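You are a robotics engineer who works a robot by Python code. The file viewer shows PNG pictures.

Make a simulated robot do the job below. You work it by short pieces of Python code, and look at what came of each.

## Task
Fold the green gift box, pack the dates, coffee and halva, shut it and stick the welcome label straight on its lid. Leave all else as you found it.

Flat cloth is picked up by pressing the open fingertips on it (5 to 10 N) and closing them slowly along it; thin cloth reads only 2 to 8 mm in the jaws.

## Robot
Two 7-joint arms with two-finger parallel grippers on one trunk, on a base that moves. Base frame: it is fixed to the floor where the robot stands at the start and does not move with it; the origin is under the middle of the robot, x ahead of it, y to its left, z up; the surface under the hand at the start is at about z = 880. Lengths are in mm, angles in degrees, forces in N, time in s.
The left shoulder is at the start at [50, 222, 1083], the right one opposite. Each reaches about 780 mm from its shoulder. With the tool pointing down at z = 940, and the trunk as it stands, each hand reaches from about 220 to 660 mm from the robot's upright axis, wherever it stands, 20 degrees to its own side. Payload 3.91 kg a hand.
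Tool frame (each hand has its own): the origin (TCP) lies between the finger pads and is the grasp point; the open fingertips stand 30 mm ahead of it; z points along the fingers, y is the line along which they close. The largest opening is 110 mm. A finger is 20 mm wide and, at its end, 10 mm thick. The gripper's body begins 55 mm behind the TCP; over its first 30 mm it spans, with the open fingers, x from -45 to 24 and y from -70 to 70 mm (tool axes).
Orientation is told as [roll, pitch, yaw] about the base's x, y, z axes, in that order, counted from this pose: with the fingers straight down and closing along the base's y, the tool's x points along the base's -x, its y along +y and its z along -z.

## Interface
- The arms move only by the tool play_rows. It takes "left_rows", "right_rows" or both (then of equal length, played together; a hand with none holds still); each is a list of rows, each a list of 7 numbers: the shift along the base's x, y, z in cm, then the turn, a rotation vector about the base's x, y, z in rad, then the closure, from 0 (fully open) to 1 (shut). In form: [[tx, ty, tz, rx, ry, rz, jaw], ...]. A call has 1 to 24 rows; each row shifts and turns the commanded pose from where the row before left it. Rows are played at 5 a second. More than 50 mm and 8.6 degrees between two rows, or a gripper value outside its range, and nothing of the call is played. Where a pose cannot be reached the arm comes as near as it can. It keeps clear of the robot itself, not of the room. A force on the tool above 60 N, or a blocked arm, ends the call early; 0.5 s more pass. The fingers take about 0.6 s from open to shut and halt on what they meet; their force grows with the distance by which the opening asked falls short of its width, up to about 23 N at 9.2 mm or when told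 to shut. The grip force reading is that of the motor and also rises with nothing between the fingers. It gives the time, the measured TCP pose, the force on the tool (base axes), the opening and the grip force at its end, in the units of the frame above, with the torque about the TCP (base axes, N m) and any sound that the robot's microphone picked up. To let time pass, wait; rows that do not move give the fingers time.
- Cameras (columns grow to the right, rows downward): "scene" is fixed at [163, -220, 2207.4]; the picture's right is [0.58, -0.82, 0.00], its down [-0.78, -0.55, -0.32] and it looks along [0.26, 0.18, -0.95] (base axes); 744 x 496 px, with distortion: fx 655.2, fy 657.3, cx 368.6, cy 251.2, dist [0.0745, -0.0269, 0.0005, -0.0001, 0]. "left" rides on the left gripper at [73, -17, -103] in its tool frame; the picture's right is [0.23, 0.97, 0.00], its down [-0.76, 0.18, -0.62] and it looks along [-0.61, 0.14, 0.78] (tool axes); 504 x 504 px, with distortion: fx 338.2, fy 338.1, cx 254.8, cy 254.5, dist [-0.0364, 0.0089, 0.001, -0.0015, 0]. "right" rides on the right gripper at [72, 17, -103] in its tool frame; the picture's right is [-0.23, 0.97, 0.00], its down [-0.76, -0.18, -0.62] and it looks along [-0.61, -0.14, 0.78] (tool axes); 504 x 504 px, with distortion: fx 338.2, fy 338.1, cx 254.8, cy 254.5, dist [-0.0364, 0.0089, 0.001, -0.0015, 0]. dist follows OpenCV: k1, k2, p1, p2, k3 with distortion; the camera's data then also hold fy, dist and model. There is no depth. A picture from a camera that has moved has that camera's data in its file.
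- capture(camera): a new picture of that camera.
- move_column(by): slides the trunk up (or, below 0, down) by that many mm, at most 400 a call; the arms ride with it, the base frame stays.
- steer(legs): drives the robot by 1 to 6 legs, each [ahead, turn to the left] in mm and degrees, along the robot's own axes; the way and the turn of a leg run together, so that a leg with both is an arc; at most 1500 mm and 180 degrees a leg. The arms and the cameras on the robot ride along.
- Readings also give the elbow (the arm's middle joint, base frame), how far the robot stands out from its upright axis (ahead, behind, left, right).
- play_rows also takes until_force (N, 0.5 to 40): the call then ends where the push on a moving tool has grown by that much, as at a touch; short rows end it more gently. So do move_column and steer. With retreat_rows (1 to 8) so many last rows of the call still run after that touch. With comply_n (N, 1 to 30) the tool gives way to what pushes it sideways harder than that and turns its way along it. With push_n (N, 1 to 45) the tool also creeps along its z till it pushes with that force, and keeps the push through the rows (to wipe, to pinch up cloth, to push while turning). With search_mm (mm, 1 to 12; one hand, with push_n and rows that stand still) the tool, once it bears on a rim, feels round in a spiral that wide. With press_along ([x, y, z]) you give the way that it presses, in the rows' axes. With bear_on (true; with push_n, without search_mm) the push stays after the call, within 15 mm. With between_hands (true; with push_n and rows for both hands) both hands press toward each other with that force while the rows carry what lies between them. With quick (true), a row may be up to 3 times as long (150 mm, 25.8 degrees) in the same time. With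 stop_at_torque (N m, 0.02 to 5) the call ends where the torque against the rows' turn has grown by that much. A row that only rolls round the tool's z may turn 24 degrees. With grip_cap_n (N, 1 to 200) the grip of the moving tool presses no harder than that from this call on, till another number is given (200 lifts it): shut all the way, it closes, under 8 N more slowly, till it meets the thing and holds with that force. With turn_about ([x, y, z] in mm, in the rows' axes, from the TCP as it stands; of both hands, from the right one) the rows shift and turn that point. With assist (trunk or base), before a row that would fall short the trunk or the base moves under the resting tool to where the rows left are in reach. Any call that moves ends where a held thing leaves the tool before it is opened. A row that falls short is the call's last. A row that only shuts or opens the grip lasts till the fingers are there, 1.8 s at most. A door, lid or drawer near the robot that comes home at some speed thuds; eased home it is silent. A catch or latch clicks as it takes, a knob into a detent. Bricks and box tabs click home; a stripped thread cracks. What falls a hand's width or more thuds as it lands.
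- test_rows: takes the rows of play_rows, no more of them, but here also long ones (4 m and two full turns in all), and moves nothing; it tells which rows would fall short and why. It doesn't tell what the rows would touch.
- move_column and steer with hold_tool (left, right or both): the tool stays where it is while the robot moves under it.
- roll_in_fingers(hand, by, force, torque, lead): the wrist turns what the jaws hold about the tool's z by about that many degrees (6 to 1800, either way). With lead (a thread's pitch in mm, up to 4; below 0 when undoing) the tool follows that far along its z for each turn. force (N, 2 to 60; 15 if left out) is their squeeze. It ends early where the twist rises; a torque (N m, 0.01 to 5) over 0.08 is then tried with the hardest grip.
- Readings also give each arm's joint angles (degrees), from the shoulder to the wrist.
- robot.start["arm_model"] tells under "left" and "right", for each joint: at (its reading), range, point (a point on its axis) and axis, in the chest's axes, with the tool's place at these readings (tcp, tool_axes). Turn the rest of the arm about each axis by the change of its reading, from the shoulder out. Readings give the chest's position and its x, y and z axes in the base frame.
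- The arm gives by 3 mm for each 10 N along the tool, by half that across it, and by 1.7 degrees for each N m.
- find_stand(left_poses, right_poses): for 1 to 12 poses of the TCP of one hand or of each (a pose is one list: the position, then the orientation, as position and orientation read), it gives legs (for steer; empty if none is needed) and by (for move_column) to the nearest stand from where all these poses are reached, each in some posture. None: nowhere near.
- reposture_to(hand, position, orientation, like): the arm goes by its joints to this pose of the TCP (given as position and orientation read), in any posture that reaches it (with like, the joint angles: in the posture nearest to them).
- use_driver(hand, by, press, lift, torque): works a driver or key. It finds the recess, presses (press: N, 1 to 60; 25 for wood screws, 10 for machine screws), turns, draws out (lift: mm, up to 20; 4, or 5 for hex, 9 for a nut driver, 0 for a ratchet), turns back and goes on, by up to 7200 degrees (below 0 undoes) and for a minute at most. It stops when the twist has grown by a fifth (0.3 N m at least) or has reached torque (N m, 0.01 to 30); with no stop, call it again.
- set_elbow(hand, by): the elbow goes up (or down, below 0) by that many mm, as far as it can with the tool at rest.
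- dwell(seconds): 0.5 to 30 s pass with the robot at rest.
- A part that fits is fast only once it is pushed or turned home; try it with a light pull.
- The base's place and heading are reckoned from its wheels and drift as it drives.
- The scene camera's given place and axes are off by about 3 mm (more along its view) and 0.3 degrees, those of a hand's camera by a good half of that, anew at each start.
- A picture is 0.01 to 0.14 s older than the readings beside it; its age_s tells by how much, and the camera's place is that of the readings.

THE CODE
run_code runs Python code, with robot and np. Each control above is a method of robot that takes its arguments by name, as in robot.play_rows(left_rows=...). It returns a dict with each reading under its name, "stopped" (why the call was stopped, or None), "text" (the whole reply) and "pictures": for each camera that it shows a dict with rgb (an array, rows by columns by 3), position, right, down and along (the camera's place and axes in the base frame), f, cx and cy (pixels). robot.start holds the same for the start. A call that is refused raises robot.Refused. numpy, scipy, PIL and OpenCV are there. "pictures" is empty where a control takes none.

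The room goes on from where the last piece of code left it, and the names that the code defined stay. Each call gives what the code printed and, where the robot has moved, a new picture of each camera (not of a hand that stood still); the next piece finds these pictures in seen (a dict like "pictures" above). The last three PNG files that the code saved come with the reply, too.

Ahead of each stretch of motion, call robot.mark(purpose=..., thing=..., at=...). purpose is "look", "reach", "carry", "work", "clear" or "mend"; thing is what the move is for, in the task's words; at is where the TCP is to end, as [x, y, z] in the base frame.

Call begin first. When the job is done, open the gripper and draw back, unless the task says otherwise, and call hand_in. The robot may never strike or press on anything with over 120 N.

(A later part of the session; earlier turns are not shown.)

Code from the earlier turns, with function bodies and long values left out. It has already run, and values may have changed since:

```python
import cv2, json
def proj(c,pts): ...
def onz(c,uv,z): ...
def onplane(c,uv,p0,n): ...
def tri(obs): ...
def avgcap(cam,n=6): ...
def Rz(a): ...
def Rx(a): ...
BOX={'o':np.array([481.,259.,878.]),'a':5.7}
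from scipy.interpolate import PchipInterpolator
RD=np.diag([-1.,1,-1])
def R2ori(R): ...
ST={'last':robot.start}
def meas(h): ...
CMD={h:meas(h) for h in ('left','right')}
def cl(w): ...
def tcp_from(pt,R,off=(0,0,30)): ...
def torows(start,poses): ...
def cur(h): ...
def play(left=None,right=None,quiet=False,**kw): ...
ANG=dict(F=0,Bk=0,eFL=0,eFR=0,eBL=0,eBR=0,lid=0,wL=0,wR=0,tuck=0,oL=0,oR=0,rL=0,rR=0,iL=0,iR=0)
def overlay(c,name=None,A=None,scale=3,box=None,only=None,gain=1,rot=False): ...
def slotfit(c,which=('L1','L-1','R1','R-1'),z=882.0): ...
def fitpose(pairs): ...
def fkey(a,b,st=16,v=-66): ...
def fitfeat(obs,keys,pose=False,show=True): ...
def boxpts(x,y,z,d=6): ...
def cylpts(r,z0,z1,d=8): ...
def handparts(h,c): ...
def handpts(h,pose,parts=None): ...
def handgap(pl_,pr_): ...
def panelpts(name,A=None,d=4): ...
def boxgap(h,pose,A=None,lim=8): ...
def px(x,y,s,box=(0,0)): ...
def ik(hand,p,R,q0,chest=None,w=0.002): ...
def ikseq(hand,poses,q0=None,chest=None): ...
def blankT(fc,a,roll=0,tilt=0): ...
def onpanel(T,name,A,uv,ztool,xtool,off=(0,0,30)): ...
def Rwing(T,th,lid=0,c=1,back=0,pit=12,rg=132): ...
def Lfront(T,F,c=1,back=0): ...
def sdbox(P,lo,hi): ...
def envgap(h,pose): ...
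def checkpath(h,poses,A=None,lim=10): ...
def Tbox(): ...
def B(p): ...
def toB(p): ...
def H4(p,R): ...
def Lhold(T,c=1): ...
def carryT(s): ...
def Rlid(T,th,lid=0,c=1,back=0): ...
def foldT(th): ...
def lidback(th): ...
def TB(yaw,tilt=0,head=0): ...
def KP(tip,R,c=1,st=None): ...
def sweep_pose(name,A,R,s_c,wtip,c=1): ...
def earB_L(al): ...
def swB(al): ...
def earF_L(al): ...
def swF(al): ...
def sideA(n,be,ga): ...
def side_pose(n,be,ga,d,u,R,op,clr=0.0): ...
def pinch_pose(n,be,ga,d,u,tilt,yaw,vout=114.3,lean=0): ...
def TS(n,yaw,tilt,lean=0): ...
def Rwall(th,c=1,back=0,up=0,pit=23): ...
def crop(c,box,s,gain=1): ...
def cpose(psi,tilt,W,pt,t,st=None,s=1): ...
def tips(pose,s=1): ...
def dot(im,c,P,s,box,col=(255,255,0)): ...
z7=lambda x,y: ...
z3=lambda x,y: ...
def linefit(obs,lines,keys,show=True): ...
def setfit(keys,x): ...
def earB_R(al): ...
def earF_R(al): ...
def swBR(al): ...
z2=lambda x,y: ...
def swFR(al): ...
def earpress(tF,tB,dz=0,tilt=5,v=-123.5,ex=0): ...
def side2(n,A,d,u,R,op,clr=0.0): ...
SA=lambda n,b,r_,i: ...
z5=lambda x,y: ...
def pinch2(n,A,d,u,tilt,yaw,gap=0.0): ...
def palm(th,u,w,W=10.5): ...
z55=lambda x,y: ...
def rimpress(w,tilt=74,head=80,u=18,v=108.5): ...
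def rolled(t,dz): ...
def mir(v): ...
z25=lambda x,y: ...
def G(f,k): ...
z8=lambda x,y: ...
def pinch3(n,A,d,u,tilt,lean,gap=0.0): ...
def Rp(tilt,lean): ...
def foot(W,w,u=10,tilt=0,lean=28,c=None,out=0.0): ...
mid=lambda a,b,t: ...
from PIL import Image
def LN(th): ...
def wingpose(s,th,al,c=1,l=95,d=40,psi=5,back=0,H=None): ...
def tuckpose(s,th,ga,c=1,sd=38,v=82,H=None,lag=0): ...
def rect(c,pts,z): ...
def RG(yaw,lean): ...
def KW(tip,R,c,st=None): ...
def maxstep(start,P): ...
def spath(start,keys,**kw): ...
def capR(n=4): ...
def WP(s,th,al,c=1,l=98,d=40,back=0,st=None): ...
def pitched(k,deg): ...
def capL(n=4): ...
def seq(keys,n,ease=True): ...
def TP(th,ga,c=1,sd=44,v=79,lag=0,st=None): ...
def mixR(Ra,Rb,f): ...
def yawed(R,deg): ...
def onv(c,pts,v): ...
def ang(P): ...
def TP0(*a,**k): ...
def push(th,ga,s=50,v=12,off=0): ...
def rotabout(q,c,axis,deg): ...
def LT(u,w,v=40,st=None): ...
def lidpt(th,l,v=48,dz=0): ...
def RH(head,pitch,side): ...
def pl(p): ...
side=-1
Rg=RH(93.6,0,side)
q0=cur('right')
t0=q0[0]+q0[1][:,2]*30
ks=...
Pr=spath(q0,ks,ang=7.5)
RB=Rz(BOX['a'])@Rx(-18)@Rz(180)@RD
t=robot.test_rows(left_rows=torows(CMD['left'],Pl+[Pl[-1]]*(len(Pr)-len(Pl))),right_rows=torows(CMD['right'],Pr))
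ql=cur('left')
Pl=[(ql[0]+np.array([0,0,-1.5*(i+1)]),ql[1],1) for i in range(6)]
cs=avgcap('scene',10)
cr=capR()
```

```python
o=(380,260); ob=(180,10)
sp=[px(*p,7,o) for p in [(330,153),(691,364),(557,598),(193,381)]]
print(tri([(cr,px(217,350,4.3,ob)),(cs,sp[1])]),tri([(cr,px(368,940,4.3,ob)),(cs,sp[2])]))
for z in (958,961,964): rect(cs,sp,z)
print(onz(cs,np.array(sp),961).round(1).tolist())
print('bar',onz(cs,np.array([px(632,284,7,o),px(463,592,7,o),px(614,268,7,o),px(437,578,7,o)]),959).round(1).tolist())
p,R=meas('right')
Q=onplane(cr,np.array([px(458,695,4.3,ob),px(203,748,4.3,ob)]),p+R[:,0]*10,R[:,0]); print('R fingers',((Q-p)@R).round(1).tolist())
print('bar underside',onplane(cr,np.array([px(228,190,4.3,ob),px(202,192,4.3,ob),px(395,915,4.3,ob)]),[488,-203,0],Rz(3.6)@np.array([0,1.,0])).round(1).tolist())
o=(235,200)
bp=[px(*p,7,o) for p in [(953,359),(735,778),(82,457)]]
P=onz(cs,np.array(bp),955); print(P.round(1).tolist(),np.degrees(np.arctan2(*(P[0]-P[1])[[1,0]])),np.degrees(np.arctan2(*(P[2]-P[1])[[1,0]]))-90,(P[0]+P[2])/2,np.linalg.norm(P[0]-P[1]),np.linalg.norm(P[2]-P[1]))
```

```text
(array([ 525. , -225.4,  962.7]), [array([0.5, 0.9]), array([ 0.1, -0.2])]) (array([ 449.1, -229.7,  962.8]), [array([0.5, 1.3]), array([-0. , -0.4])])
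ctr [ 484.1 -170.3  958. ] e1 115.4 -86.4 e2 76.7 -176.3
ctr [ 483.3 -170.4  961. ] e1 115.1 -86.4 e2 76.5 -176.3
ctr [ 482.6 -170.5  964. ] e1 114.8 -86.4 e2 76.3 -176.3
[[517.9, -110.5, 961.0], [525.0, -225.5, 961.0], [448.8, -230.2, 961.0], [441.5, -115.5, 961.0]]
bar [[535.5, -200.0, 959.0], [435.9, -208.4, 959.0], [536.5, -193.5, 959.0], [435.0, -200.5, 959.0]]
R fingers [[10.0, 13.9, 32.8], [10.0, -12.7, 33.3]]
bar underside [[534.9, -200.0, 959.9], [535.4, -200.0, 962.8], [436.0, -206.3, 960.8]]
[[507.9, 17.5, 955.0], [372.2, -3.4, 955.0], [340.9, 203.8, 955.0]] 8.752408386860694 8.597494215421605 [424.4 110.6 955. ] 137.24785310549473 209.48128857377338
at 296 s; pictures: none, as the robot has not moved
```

```python
BOX['a']=8.65; BOX['o'][:2]=np.array([422,111.6])-(Rz(8.65)@np.array([5.0,0,0]))[:2]
ANG.update(lid=91+1.8,tuck=87,F=89.5); print(BOX['o'],B([-73.5,114,0]))
ql=cur('left'); tl=ql[0]+ql[1][:,2]*30; print(toB(tl))
RB=Rz(5)@Rx(-15)@Rz(180)@RD
ks=[KW(tl+[-4,2,14],ql[1],1,14),KW(B([-75,62,94]),RB,1,30),KW(B([-96,66,76]),RB,1,22),KW(B([-95,66,54]),RB,1,16),KW(B([-84,66,50]),RB,1,9),KW(B([-84,66,50])+[30,0,0],RB,1,8)]
Pl=spath(ql,ks); checkpath('left',Pl[1:10],lim=6)
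g=KW([486,-209.5,963],Rg,cl(20),12)
Pr=spath(cur('right'),[KW([487.6,-236,963],Rg,cl(22),12),g]); Pr+=[g[:3],(g[0],Rg,1),(g[0],Rg,1)]
print(len(Pl),len(Pr))
n=max(len(Pl),len(Pr))
t=robot.test_rows(left_rows=torows(CMD['left'],Pl+[Pl[-1]]*(n-len(Pl))),right_rows=torows(CMD['right'],Pr+[Pr[-1]]*(n-len(Pr)))); print(t['text'])
```

```text
[417.1 110.8 880. ] [327.2 212.5 880. ]
[26.  54.4 76.1]
7 [('finger', 'F', 1.1)]
8 [('finger', 'F', 0.3), ('finger', 'lid', 2.4), ('finger', 'tuck', 1.5)]
left 9 {'stand': 223, 'table': 47, 'tray': 186, 'card': 328}
14 9
every row is in reach
at 296 s; pictures: scene
```

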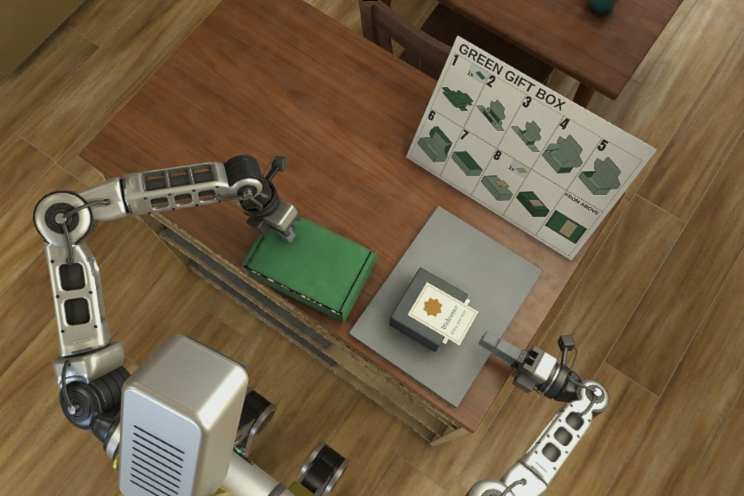

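```python
ks[-1]=KW(B([-84,66,50])+[38,0,0],RB,1,9)
Pl=spath(ql,ks)
robot.mark(purpose='reach',thing='welcome label (the left hand eases the box back from the table edge)',at=[float(x) for x in g[0]])
r=play(Pl,Pr)
cs=avgcap('scene',10); cr=capR()
Image.fromarray(crop(cs,(235,190,395,325),7,1.4)).save('a.png')
Image.fromarray(crop(cs,(380,260,520,370),7,1.0)).save('c.png')
```

```text
t 299.1 stopped: None
  left tcp [362.4 170.8 958.9] ori [15.0, 0.0, -175.1] tipB [-45.5  59.7  49.9] F [0.0, 0.1, 0.5] T [0.0, -0.04, -0.06] w 0.0 g 17.5 err [ 1.  -0.4 -0.1]
     q [126.9, 49.2, -123.8, 112.1, -61.2, 65.3, 55.8] elb [178.0, 434.6, 1192.9]
  right tcp [ 486.4 -240.3  964.6] ori [-90.4, 0.2, -176.4] tipB [  18.4 -327.7   84.8] F [0.6, 0.4, 2.9] T [0.14, 0.05, 0.07] w 0.2 g 21.5 err [-1.5 -0.9  1.6]
     q [79.2, 46.5, -95.8, 49.3, 3.5, 90.8, -15.4] elb [218.4, -424.7, 1033.9]
  >> left joints allow a turn about the tool's z of: [230.0, -120.0]
  >> right joints allow a turn about the tool's z of: [200.0, -170.0]
  chest [-45.5, -0.5, 1080.7]
at 299 s; pictures: scene, right, left, a.png, c.png
```

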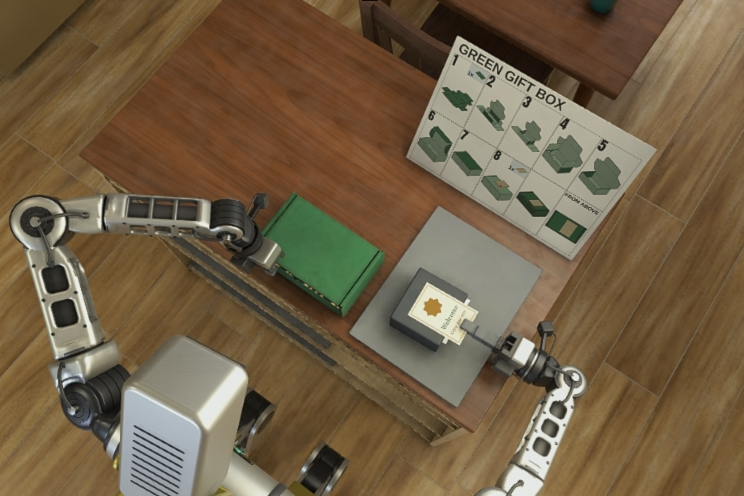

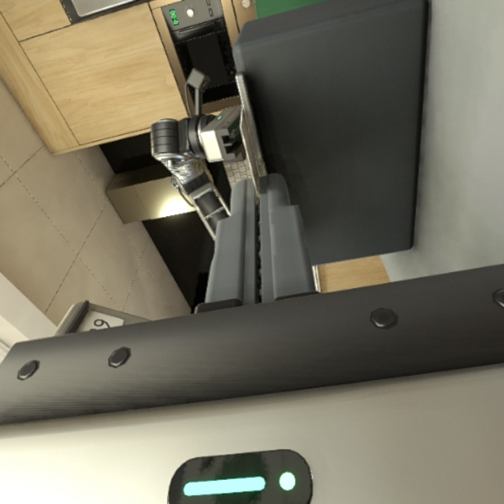

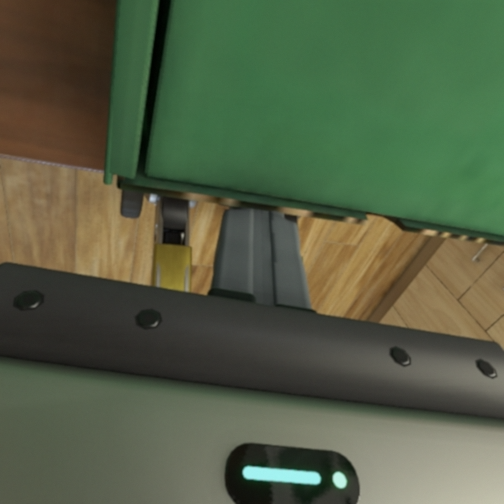

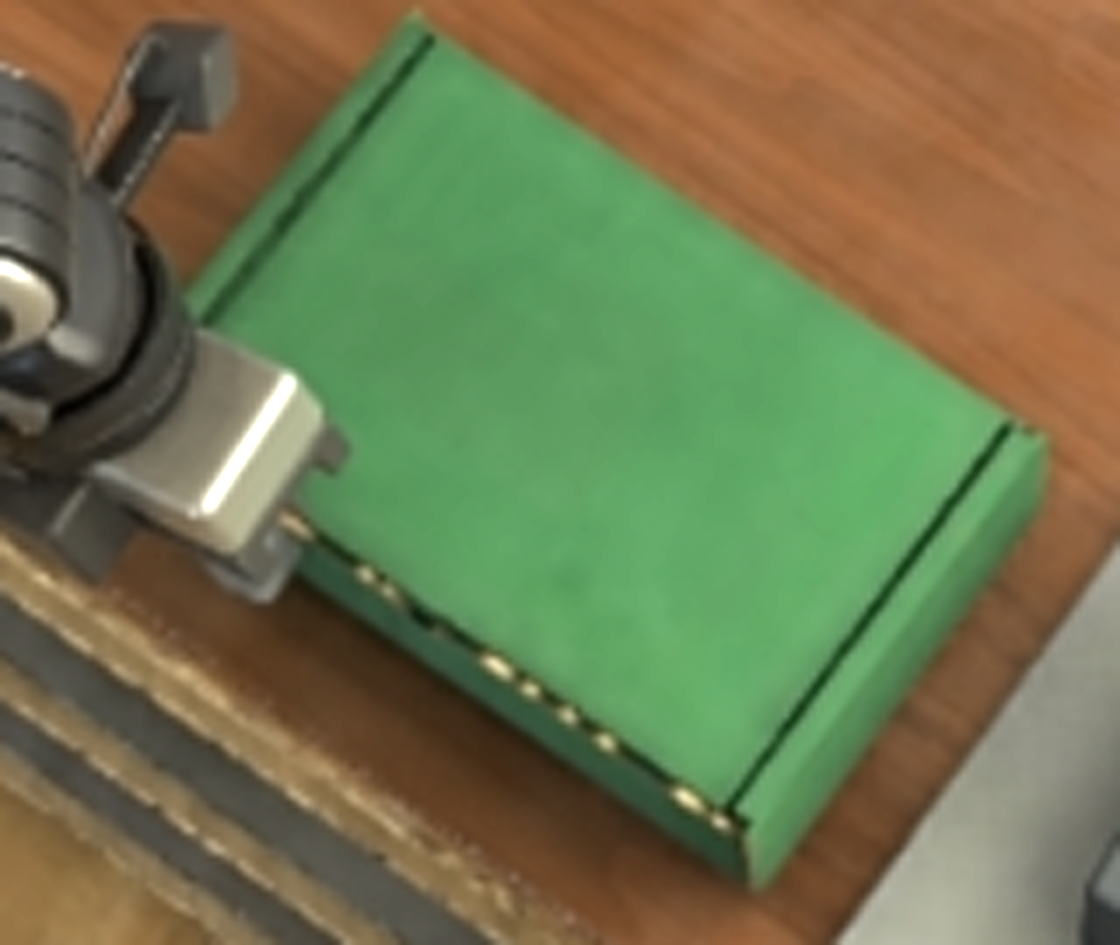

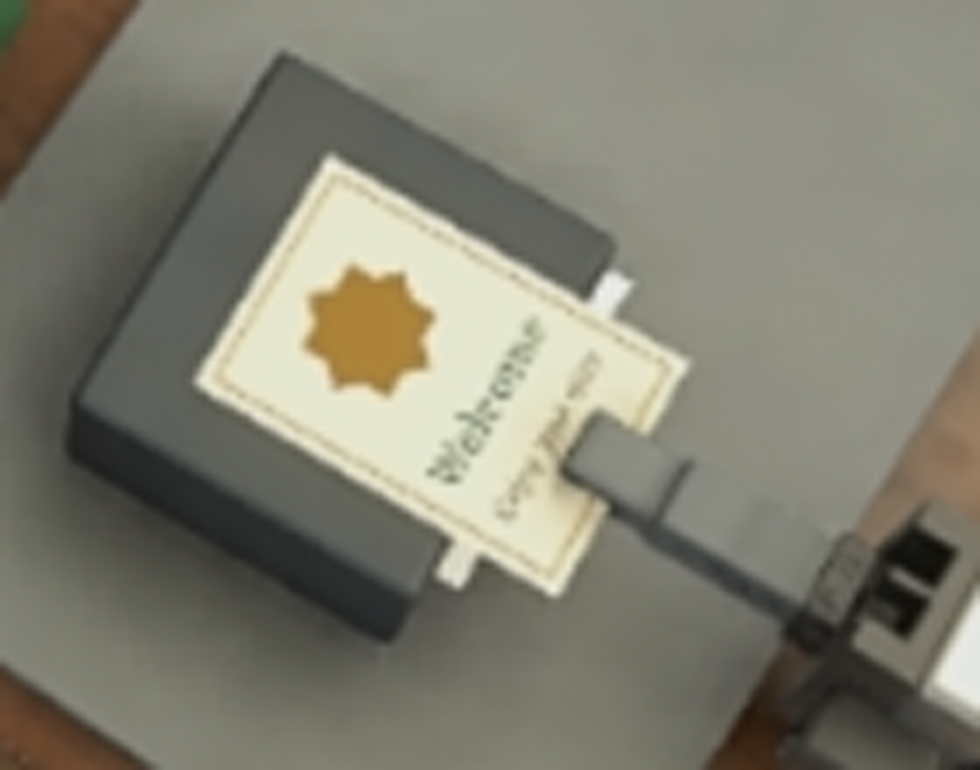

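```python
q=cur('right'); zt=q[1][:,2]
Pr=[(q[0]-zt*3*(i+1)+np.array([0,0,1.5+1.3*(i+1)]),q[1],1) for i in range(7)]
robot.mark(purpose='work',thing='peel the welcome label off its stand',at=[float(x) for x in Pr[-1][0]])
r=play(None,Pr,until_force=12)
cs=avgcap('scene',10); cr=capR()
Image.fromarray(crop(cs,(380,260,520,370),7,1.0)).save('c.png')
Image.fromarray(crop(cr,(170,0,350,300),3.4,1.3)).save('b.png')
```

```text
t 300.9 stopped: None
  right tcp [ 489.1 -260.9  972. ] ori [-90.1, 0.1, -176.5] tipB [  18.  -348.5   92.1] F [0.1, 0.2, 1.1] T [0.02, -0.02, 0.05] w 0.2 g 21.1 err [-0.1 -0.5 -1.6]
     q [79.9, 45.9, -95.4, 44.0, 3.0, 95.3, -14.0] elb [224.3, -420.5, 1038.9]
  >> right joints allow a turn about the tool's z of: [200.0, -170.0]
  chest [-45.2, -0.6, 1080.6]
at 301 s; pictures: scene, right, c.png, b.png
```

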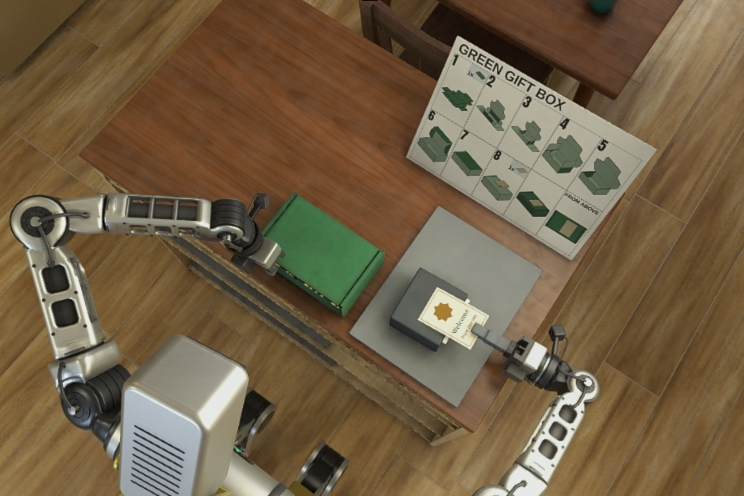

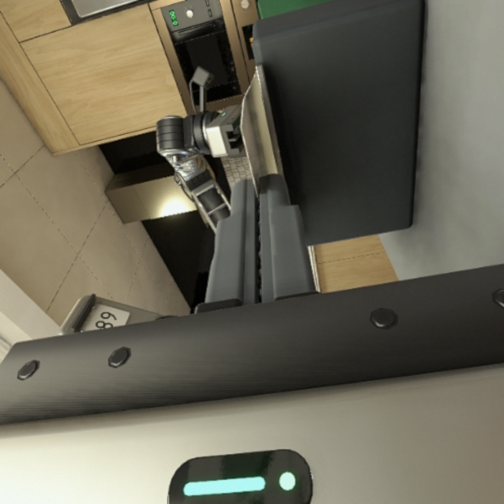

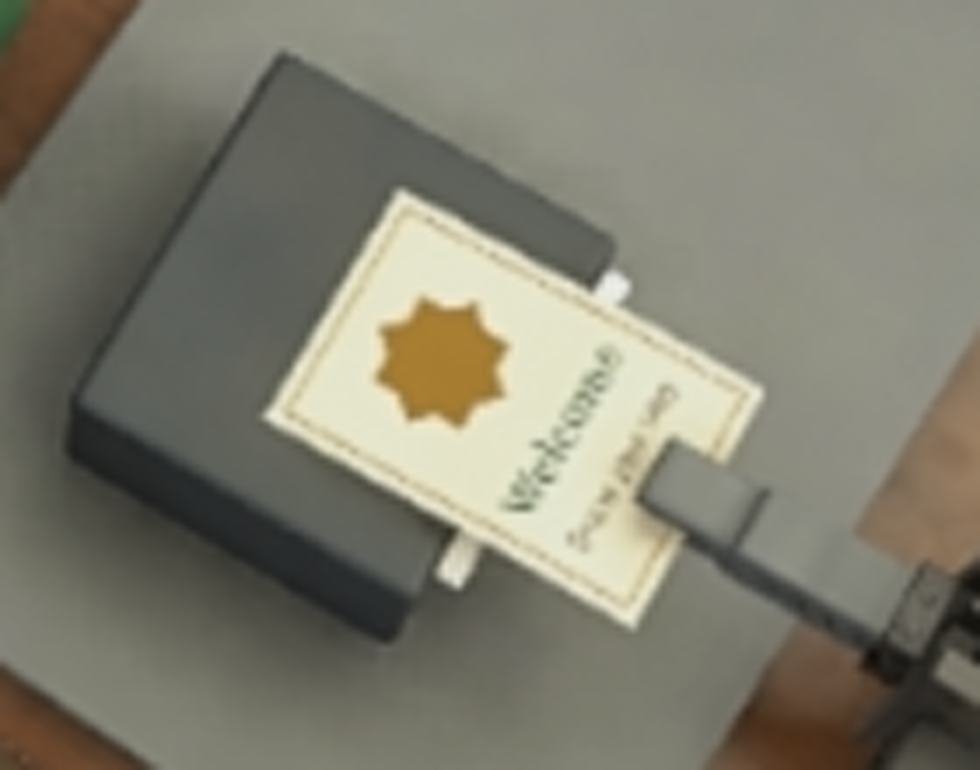

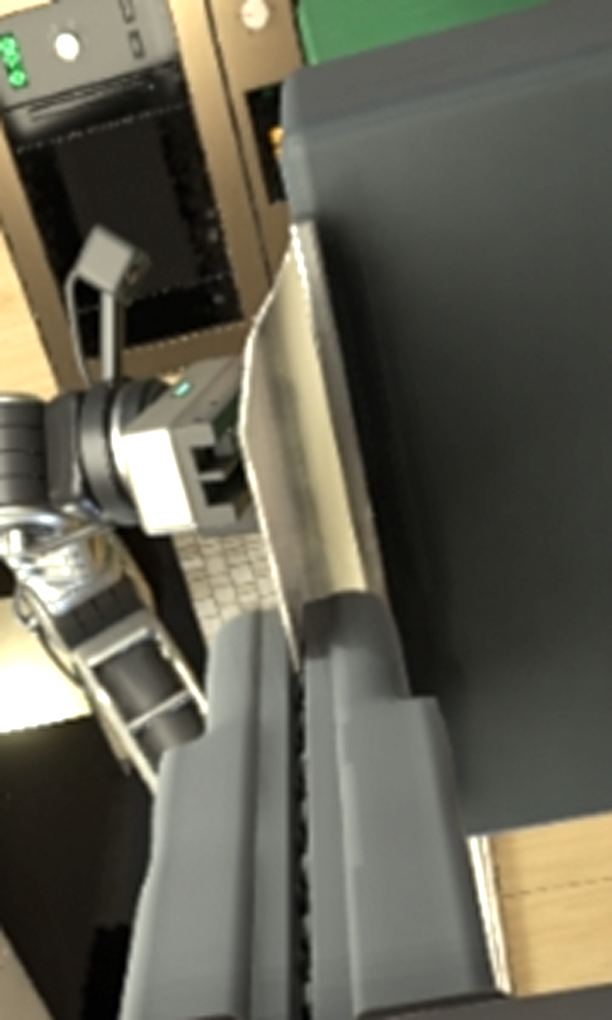

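```python
o=(235,190)
P=onz(cs,np.array([px(*p,7,o) for p in [(1011,425),(733,806),(435,36)]]),955)
a1=np.degrees(np.arctan2(*(P[0]-P[1])[[1,0]])); a2=np.degrees(np.arctan2(*(P[2]-P[0])[[1,0]]))-90; lc=(P[1]+P[2])/2
print(P.round(1).tolist(),a1,a2,lc)
BOX['a']=float((a1+1.5*a2)/2.5); BOX['o'][:2]=lc[:2]+[-2.5,1]-(Rz(BOX['a'])@np.array([5.0,0,0]))[:2]; print(BOX)
ql=cur('left'); tl=ql[0]+ql[1][:,2]*30; print(toB(tl))
RU=Rz(BOX['a'])@Rz(180)@RD
ks=[KW(tl+[-10,0,8],ql[1],1,14),KW(tl+[-6,4,50],ql[1],1,26),KW(B([-20,62,125]),mixR(ql[1],RU,0.4),1,34),KW(B([62,30,135]),RU,1,32)]
Pl=spath(ql,ks); checkpath('left',Pl[1:],lim=6)
q=cur('right'); tr=q[0]+q[1][:,2]*30
ks=[KW(tr+[-2,-2,35],q[1],1,16),KW([470,-205,1040],RH(82,0,-1),1,26),KW([440,-140,1048],RH(58,0,-1),1,30)]
Pr=spath(q,ks); checkpath('right',Pr)
n=max(len(Pl),len(Pr))
t=robot.test_rows(left_rows=torows(CMD['left'],Pl+[Pl[-1]]*(n-len(Pl))),right_rows=torows(CMD['right'],Pr+[Pr[-1]]*(n-len(Pr)))); print(t['text'])
if 'every row is in reach' in t['text']:
    robot.mark(purpose='carry',thing='welcome label',at=[float(x) for x in ks[-1][0]])
    r=play(Pl,Pr)
    cs=avgcap('scene',10); cr=capR(); cl_=capL()
    Image.fromarray(crop(cs,(340,230,480,350),7,1.0)).save('c.png')
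    Image.fromarray(crop(cr,(170,0,420,300),3.4,1.0)).save('b.png')
```

```text
[[518.5, 4.5, 955.0], [381.6, 4.1, 955.0], [519.7, 213.1, 955.0]] 0.17664515822172772 -0.3329298853828391 [450.6 108.6 955. ]
{'o': array([443.1, 109.6, 880. ]), 'a': -0.12909986794101236, 'T': None}
[-81.2  53.6  50. ]
left 9 {'stand': 208, 'table': 64, 'tray': 189, 'card': 267}
right 10 {'stand': 11, 'table': 37, 'tray': 30, 'card': 177}
every row is in reach
t 303.4 stopped: None
  left tcp [ 506.9  139.1 1044.8] ori [0.0, 0.1, 179.9] tipB [ 63.7  29.6 134.8] F [-0.5, 0.6, -0.1] T [0.01, -0.03, 0.01] w 0.0 g 17.4 err [ 1.7 -0.4 -0.2]
     q [120.1, 16.1, -117.9, 57.6, -56.1, 91.1, 34.4] elb [261.4, 285.1, 1218.4]
  right tcp [ 423.7 -164.9 1044.9] ori [-89.8, 0.1, 147.8] tipB [  -2.9 -249.2  164.8] F [0.6, 0.4, 0.1] T [0.03, 0.0, 0.0] w 0.2 g 21.4 err [-0.4  0.5 -3.1]
     q [83.5, 75.7, -89.9, 117.8, 11.7, 15.9, -16.8] elb [99.8, -506.3, 1071.8]
  >> left joints allow a turn about the tool's z of: [210.0, -140.0]
  >> right joints allow a turn about the tool's z of: [230.0, -220.0]
  chest [-45.6, -0.7, 1081.6]
at 303 s; pictures: scene, right, left, c.png, b.png
```

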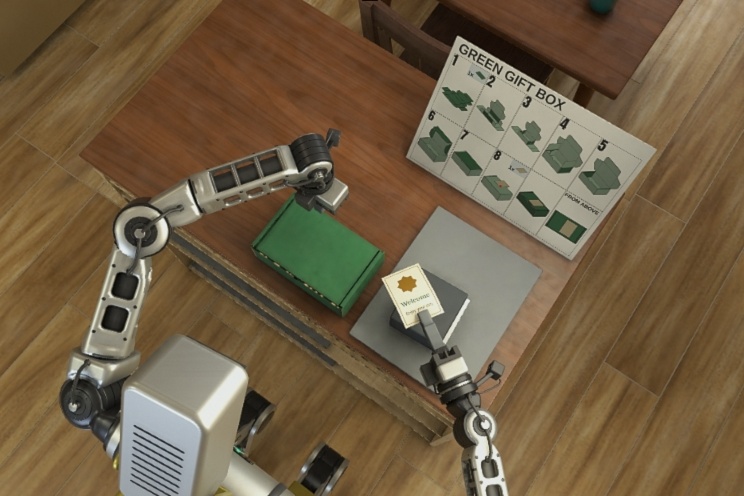

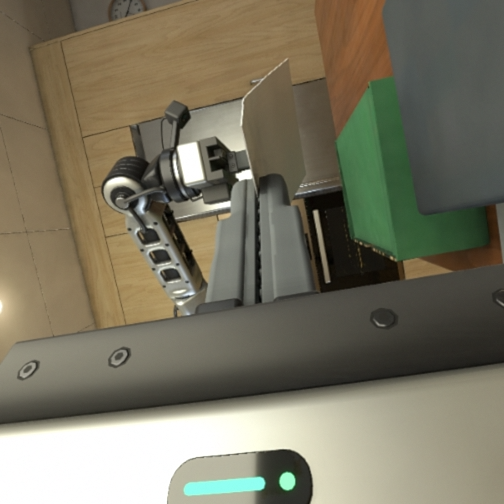

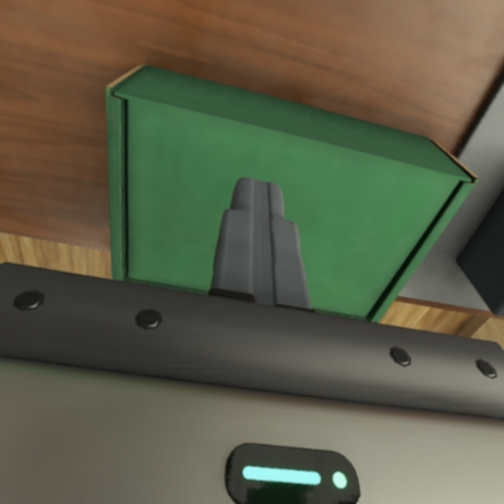

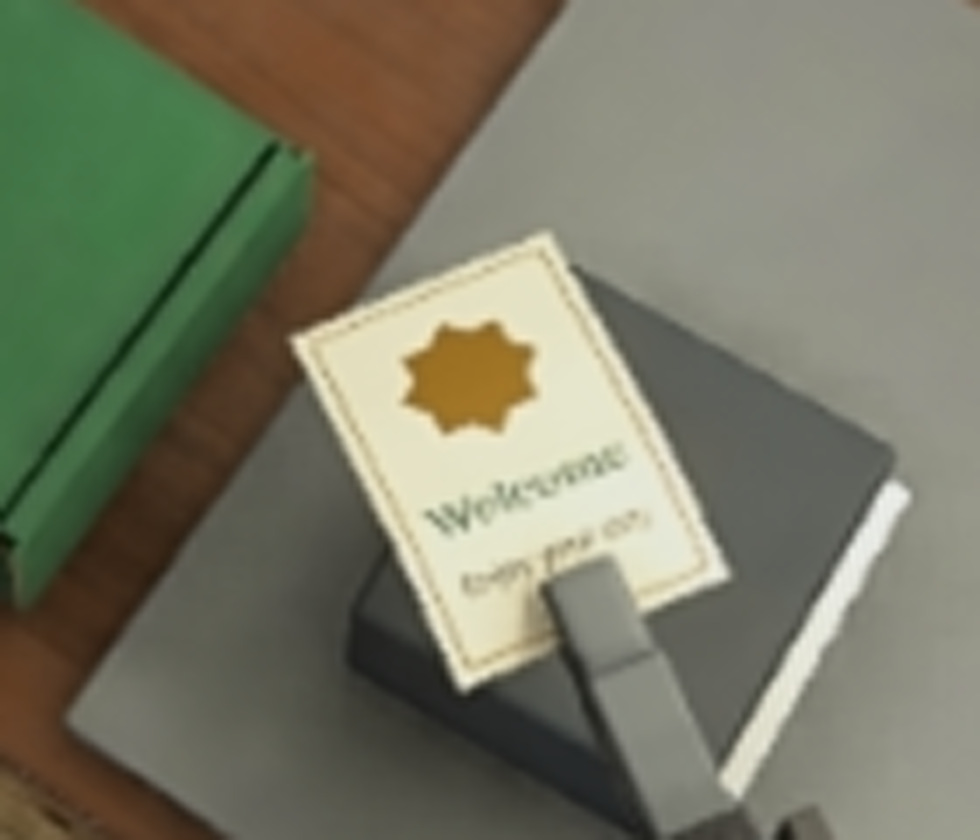

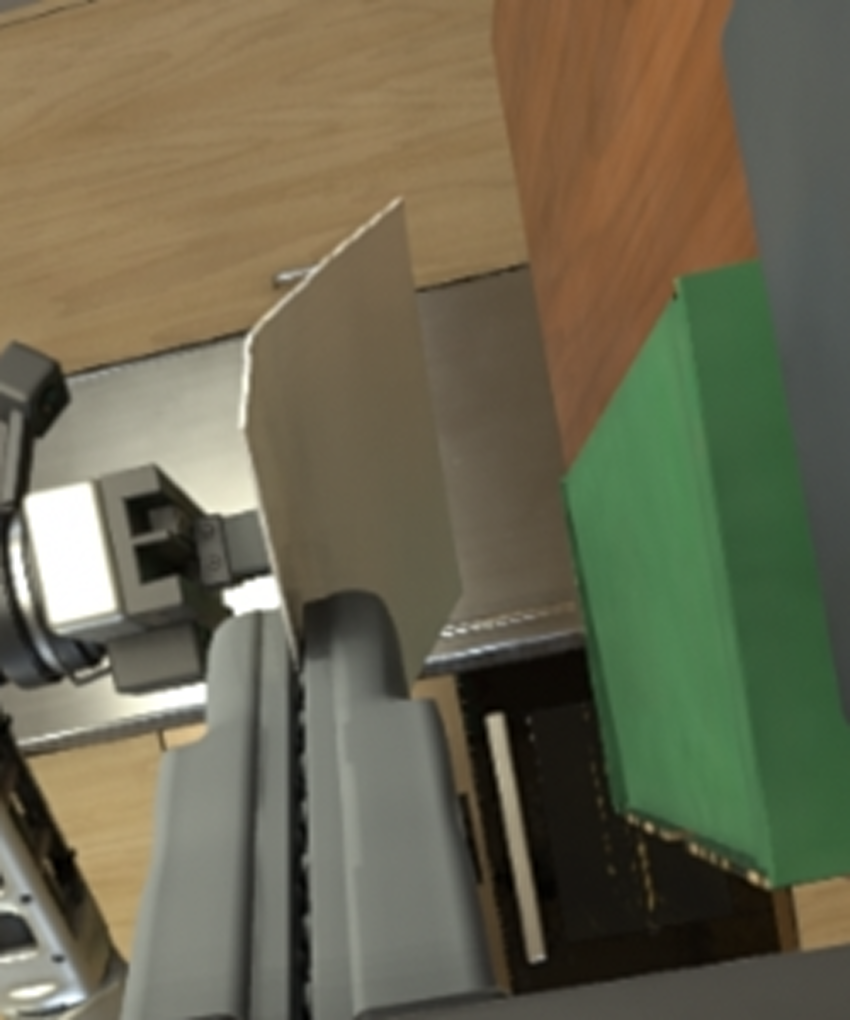

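```python
p,R=meas('right'); tip=p+R[:,2]*30
os_,or_=(340,230),(170,0)
for a,b in (((551,229),(400,198)),((290,340),(462,595)),((733,577),(241,425))):
    X,e=tri([(cs,px(*a,7,os_)),(cr,px(*b,3.4,or_))]); print(X.round(1),((X-tip)@R).round(1),e)
# right edge profile in the plane x_tool = const
for xe in (36.5,38.5):
    Q=onplane(cr,np.array([px(*b,3.4,or_) for b in [(241,425),(246,375),(250,335),(290,297),(340,250),(400,198)]]),tip+R[:,0]*xe,R[:,0]); print(((Q-tip)@R).round(1)[:,1:].tolist())
N=onz(cs,np.array([px(733,577,7,os_),px(462,693,7,os_)]),tip[2]); print(((N-tip)@R).round(1).tolist())
# the card's view from above
c0=np.array([756,0,880.]); nn=np.array([-254,0,154.]); nn/=np.linalg.norm(nn); tt=np.array([154,0,254.]); tt/=np.linalg.norm(tt)
ys=np.linspace(-120,-335,860); ts=np.linspace(125,0,500); Y,T=np.meshgrid(ys,ts)
W=c0+T[...,None]*tt+Y[...,None]*np.array([0,1.,0]); uv=proj(cs,W.reshape(-1,3)).reshape(500,860,2).astype(np.float32)
im=cv2.remap(np.clip(cs['rgb'],0,255).astype(np.uint8),uv[...,0],uv[...,1],cv2.INTER_CUBIC); Image.fromarray(np.clip(im*1.3,0,255).astype(np.uint8)).save('a.png')
```

```text
[ 522.   -81.8 1021.9] [38.8 22.6 92.8] [array([-0.3,  0.2]), array([-0.5, -1.3])]
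[ 456.6  -42.  1021.6] [-37.7  22.9  91.7] [array([ 0., -0.]), array([0.1, 0.1])]
[ 463.8 -175.4 1046.4] [ 39.5  -1.4 -17.5] [array([-0.2,  0.1]), array([-0.5, -1.1])]
[[-2.4, -8.5], [-2.4, 10.4], [-2.5, 29.3], [2.9, 45.7], [11.1, 70.1], [23.3, 103.3]]
[[-1.6, -15.3], [-1.7, 2.6], [-1.7, 20.4], [3.4, 36.0], [11.1, 59.0], [22.7, 90.4]]
[[40.2, 0.1, -17.1], [-36.7, -0.0, -17.9]]
at 303 s; pictures: a.png
```

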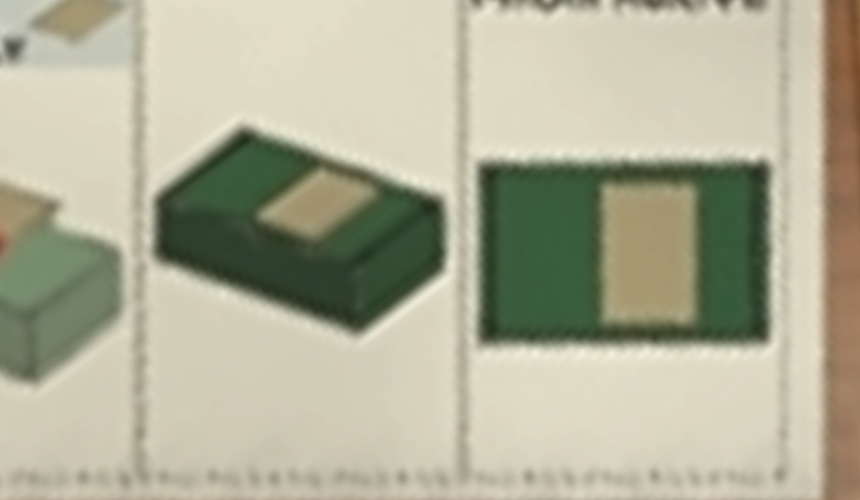

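```python
HD=BOX['a']-0.6; UF=60.0; VL=-17.8; WL=75.5
def lay(h,phi,c=1,uf=None,v=None):
    "hinge of the label h above the lid, hand pitched by phi"
    R=RH(HD,phi,-1); uh=(UF if uf is None else uf)-np.sqrt(77**2-min(h,32)**2)
    return (tcp_from(B([uh,VL if v is None else v,WL+h]),R,(0,0,30+20)),R,c)
hv=lay(32+12,6)
q=cur('right')
Pr=spath(q,[KW([418,-10,1030],RH(26,3,-1),1,34),KW(hv[0]+hv[1][:,2]*30+[0,-22,9],RH(5,5.5,-1),1,26),hv+(14,)])
checkpath('right',Pr,lim=10); print(toB(hv[0]+hv[1][:,2]*30),len(Pr))
fin=[lay(32,6),lay(16,14),lay(1.5,30)]; fin+=[(fin[-1][0]-fin[-1][1][:,2]*35,fin[-1][1],1)]
t=robot.test_rows(right_rows=torows(CMD['right'],Pr+fin)); print(t['text'])
ikseq('right',[Pr[3],Pr[6],Pr[-1]]+fin)
if 'every row is in reach' in t['text']:
    robot.mark(purpose='carry',thing='welcome label',at=[float(x) for x in hv[0]])
    r=play(None,Pr)
    cs=avgcap('scene',12); cr=capR(); cl_=capL()
    Image.fromarray(crop(cs,(245,190,395,325),7,1.15)).save('c.png')
    Image.fromarray(crop(cr,(170,0,420,300),3.4,1.2)).save('b.png')
    Image.fromarray(crop(cl_,(90,50,490,330),2.6,1.2)).save('a.png')
```

```text
right 12 {'stand': 25, 'table': 68, 'tray': 67, 'card': 337}
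[-29.9 -17.6 121.6] 12
every row is in reach
[ 74.  55. -83. 138.  -5. -47.  -6.] err 0.0 elb [ 184. -457. 1034.] wr [ 243. -174. 1044.]
[ 73.  22. -86. 132. -10. -91.  -9.] err 0.0 elb [ 275. -317.  998.] wr [ 206.  -39. 1038.]
[  70.   -5.  -88.  108.  -15. -113.   -8.] err 0.0 elb [ 282. -177.  984.] wr [ 194.   95. 1025.]
[  69.   -5.  -90.  108.  -16. -113.   -6.] err 0.0 elb [ 281. -179.  978.] wr [ 194.   95. 1013.]
[  67.   -5.  -85.  109.  -10. -114.   -9.] err 0.0 elb [ 277. -176.  970.] wr [ 195.   95. 1030.]
[  56.  -11.  -67.  106.   -9. -115.  -26.] err 0.0 elb [ 248. -150.  926.] wr [ 218.   95. 1077.]
[  40.  -22.  -60.  110.  -32. -115.  -46.] err 0.0 elb [184. -98. 879.] wr [ 188.   95. 1094.]
t 306.2 stopped: None
  right tcp [ 383.2   90.6 1000.8] ori [-83.9, 0.2, 89.2] tipB [-30.1 -19.5 117.6] F [-0.2, 0.0, -0.2] T [0.01, -0.03, -0.01] w 0.2 g 21.5 err [-0.1 -1.9 -3.9]
     q [53.6, -6.5, -77.7, 108.8, -32.7, -106.2, -24.0] elb [242.2, -168.5, 911.0]
  >> right joints allow a turn about the tool's z of: [100.0, -220.0]
  chest [-46.5, 0.7, 1081.9]
at 306 s; pictures: scene, right, c.png, b.png, a.png
```

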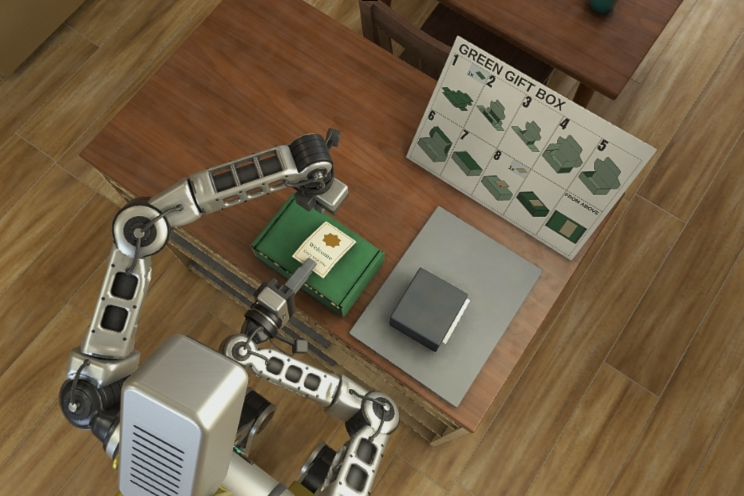

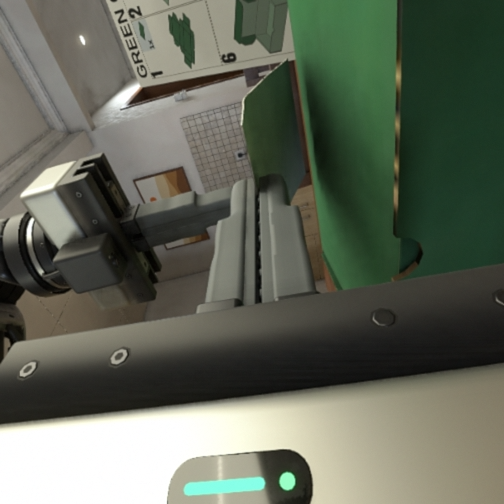

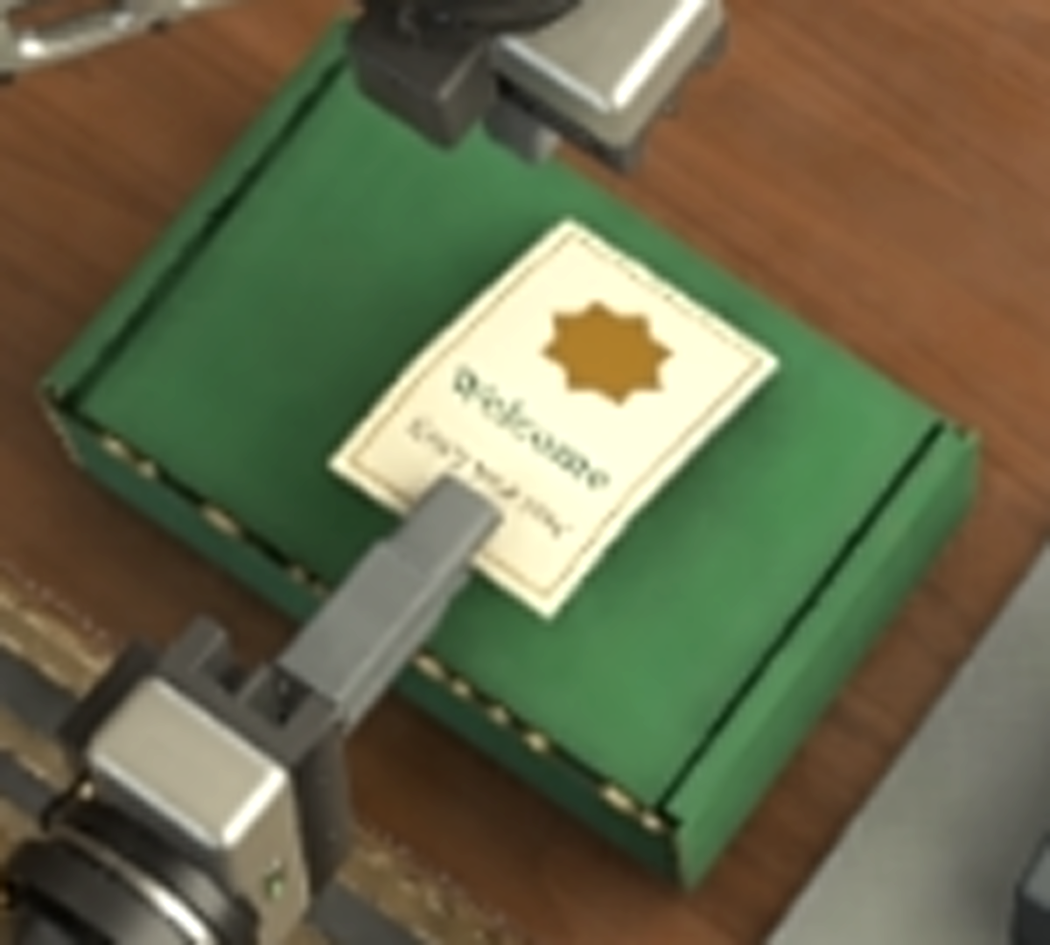

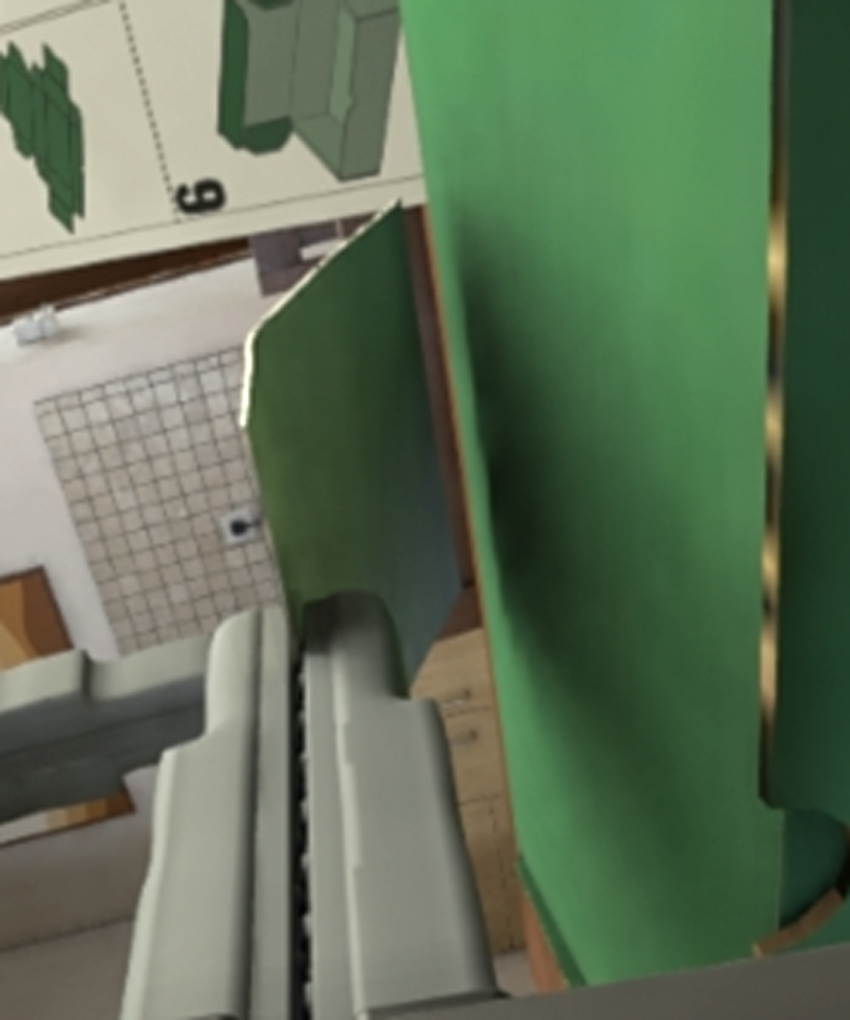

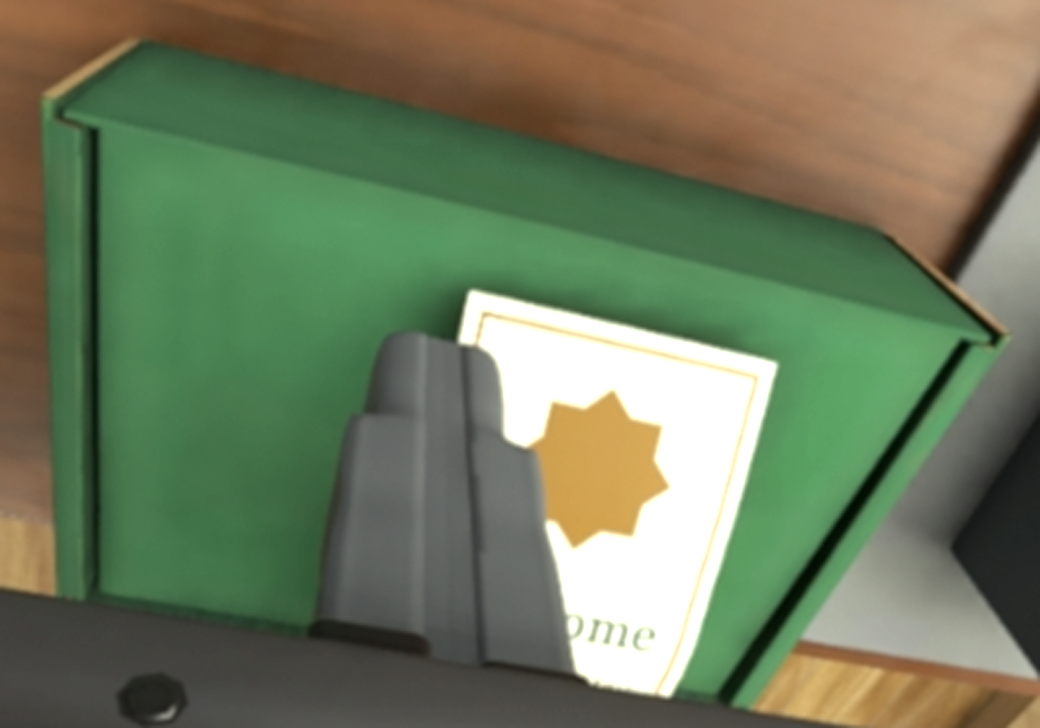

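```python
os_,ol=(245,190),(90,50)
def T2(a,b): return tri([(cs,px(*a,7,os_)),(cl_,px(*b,2.6,ol))])
FLc,e1=T2((568,217),(470,289)); FRc,e2=T2((780,361),(778,363)); BRc,e3=T2((941,425),(964,341)); FRl,e4=T2((663,806),(724,700)); FLl,e5=T2((63,403),(88,598))
for n_,X,e in (('label far L',FLc,e1),('label far R',FRc,e2),('lid back R',BRc,e3),('lid front R',FRl,e4),('lid front L',FLl,e5)): print(n_,toB(X).round(1),e)
zf=(FLc[2]+FRc[2])/2
def hd(d): return round(float(np.degrees(np.arctan2(d[1],d[0]))),2)
A_=onz(cl_,np.array([px(470,289,2.6,ol),px(778,363,2.6,ol)]),zf); Lb=onz(cl_,np.array([px(94,127,2.6,ol),px(964,341,2.6,ol),px(88,598,2.6,ol),px(724,700,2.6,ol)]),955)
print('L cam: label far edge',toB(A_).round(1).tolist(),hd(A_[0]-A_[1])-90,'lid',toB(Lb).round(1).tolist(),hd(Lb[0]-Lb[1])-90,hd(Lb[0]-Lb[2]),hd(Lb[1]-Lb[3]))
p,R=meas('right'); tip=p+R[:,2]*30; zn=(tip-R[:,2]*17.5)[2]
Nn=onz(cs,np.array([px(327,464,7,os_),px(551,620,7,os_)]),zn); Ff=onz(cs,np.array([px(568,217,7,os_),px(780,361,7,os_)]),zf)
Ls=onz(cs,np.array([px(941,425,7,os_),px(663,806,7,os_),px(63,403,7,os_)]),955)
print('scene: near',toB(Nn).round(1).tolist(),hd(Nn[0]-Nn[1])-90,'far',toB(Ff).round(1).tolist(),hd(Ff[0]-Ff[1])-90,'axis',hd(Ff.mean(0)-Nn.mean(0)),'lid',toB(Ls).round(1).tolist(),hd(Ls[0]-Ls[1]),hd(Ls[2]-Ls[1])-90)
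print('model far edge',toB(tip+R[:,2]*92.3+R[:,1]*22.8+R[:,0]*0.55).round(1))
print('lid in R cam: front edge',toB(onplane(cr,np.array([px(779,900,3.4,(170,0))]),B([-63,0,0]),[1,0,0])).round(1),'wall top',toB(onplane(cr,np.array([px(768,700,3.4,(170,0)),px(780,100,3.4,(170,0))]),B([-72.5,0,0]),[1,0,0])).round(1).tolist(),'hinge',toB(onplane(cr,np.array([px(405,30,3.4,(170,0)),px(500,700,3.4,(170,0))]),B([74,0,0]),[1,0,0])).round(1).tolist())
```

```text
label far L [62.1 19.6 83.2] [array([-0.7, -0.1]), array([ 2.2, -0.8])]
label far R [ 61.4 -56.3  82.2] [array([-0.8,  0.2]), array([ 2.6, -1.3])]
lid back R [  74.5 -103.6   73. ] [array([-0.9,  0.4]), array([ 3. , -1.7])]
lid front R [ -62.2 -103.4   72.5] [array([-1.1,  0.1]), array([ 2.5, -0.8])]
lid front L [-64.4 106.6  72.5] [array([-0.2, -0.1]), array([ 0.6, -0.1])]
L cam: label far edge [[61.1, 20.6, 82.7], [60.4, -54.9, 82.7]] -0.6800000000000068 lid [[74.8, 104.6, 75.0], [73.6, -100.9, 75.0], [-62.0, 106.4, 75.0], [-61.1, -99.8, 75.0]] -0.45000000000000284 -0.85 -0.56
scene: near [[-44.4, 19.3, 119.5], [-44.7, -57.9, 119.5]] -0.3100000000000023 far [[62.9, 18.6, 82.7], [62.5, -57.4, 82.7]] -0.4000000000000057 axis -0.18 lid [[75.6, -104.9, 75.0], [-61.3, -105.7, 75.0], [-64.9, 105.3, 75.0]] 0.18 0.8400000000000034
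model far edge [ 59.3 -21.3  85.1]
lid in R cam: front edge [[-63.    9.5  70.3]] wall top [[-72.4, -25.5, 76.7], [-72.3, -74.9, 76.6]] hinge [[74.2, -78.9, 75.4], [73.9, 56.1, 75.3]]
at 306 s; pictures: none, as the robot has not moved
```

```python
CMD['right']=meas('right'); VL=-19.3; HD=BOX['a']-0.7
K=np.array([(40,6),(32,6),(22,10),(12,17),(4,23),(-0.8,27)],float)
n=10; v=np.ones(n); v[-1]=.5; v[-2]=.8; d=np.r_[0,np.cumsum(np.linalg.norm(np.diff(K,axis=0),axis=1))]; S=PchipInterpolator(d,K)(np.cumsum(v)/v.sum()*d[-1]-1e-9)
Pr=[lay(*k) for k in S]
print([[round(x,1) for x in toB(q[0]+q[1]@[0,10.2,30])[[0,2]]] for q in Pr],maxstep(CMD['right'],Pr))
ql=cur('left'); Pl=[ql]*3+spath(ql,[KW(B([42,-12,108]),RU,1,14),KW(B([36,-18.5,86]),RU,1,10)],n=8)
print(min(handgap(a,b)[0] for a,b in zip(Pl[::2],Pr[::2])),handgap(Pl[-1],Pr[-1]))
Pr+=[Pr[-1]]
t=robot.test_rows(left_rows=torows(CMD['left'],Pl),right_rows=torows(CMD['right'],Pr)); print(t['text'])
if 'every row is in reach' in t['text']:
    robot.mark(purpose='carry',thing='welcome label onto the lid',at=[float(x) for x in Pr[-1][0]])
    r=play(Pl,Pr)
    cs=avgcap('scene',12); cr=capR(); cl_=capL()
    Image.fromarray(crop(cs,(245,190,395,325),7,1.15)).save('c.png')
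    Image.fromarray(crop(cr,(120,0,370,300),3.4,1.2)).save('b.png')
    Image.fromarray(crop(cl_,(0,0,504,330),2,1.2)).save('a.png')
```

```text
[[np.float64(-31.0), np.float64(102.3)], [np.float64(-31.9), np.float64(97.5)], [np.float64(-34.0), np.float64(93.4)], [np.float64(-35.7), np.float64(89.9)], [np.float64(-37.1), np.float64(86.8)], [np.float64(-38.1), np.float64(83.9)], [np.float64(-38.8), np.float64(81.0)], [np.float64(-39.3), np.float64(78.1)], [np.float64(-39.4), np.float64(76.0)], [np.float64(-39.4), np.float64(74.7)]] (np.float64(5.2), np.float64(3.1))
58.8 (56.2, 'finger', 'finger')
every row is in reach
t 308.8 stopped: None
  left tcp [480.   92.9 996.5] ori [0.0, 0.2, 179.9] tipB [ 37.  -16.7  86.5] F [0.7, 0.7, -0.1] T [0.0, -0.02, 0.03] w 0.0 g 17.5 err [0.9 1.8 0.5]
     q [119.3, 14.7, -119.9, 69.4, -55.7, 81.9, 44.5] elb [261.4, 278.2, 1213.7]
  right tcp [380.5  93.3 979.2] ori [-63.2, 0.0, 89.2] tipB [-35.8 -16.8  85.7] F [0.9, 0.2, -0.2] T [-0.05, -0.02, -0.11] w 0.2 g 21.1 err [-1.1  2.3  1.8]
     q [50.1, -11.9, -66.3, 107.4, -18.5, -112.7, -30.9] elb [230.4, -141.1, 902.8]
  >> left joints allow a turn about the tool's z of: [220.0, -140.0]
  >> right joints allow a turn about the tool's z of: [70.0, -210.0]
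  chest [-45.7, 0.0, 1079.3]
at 309 s; pictures: scene, right, left, c.png, b.png, a.png
```

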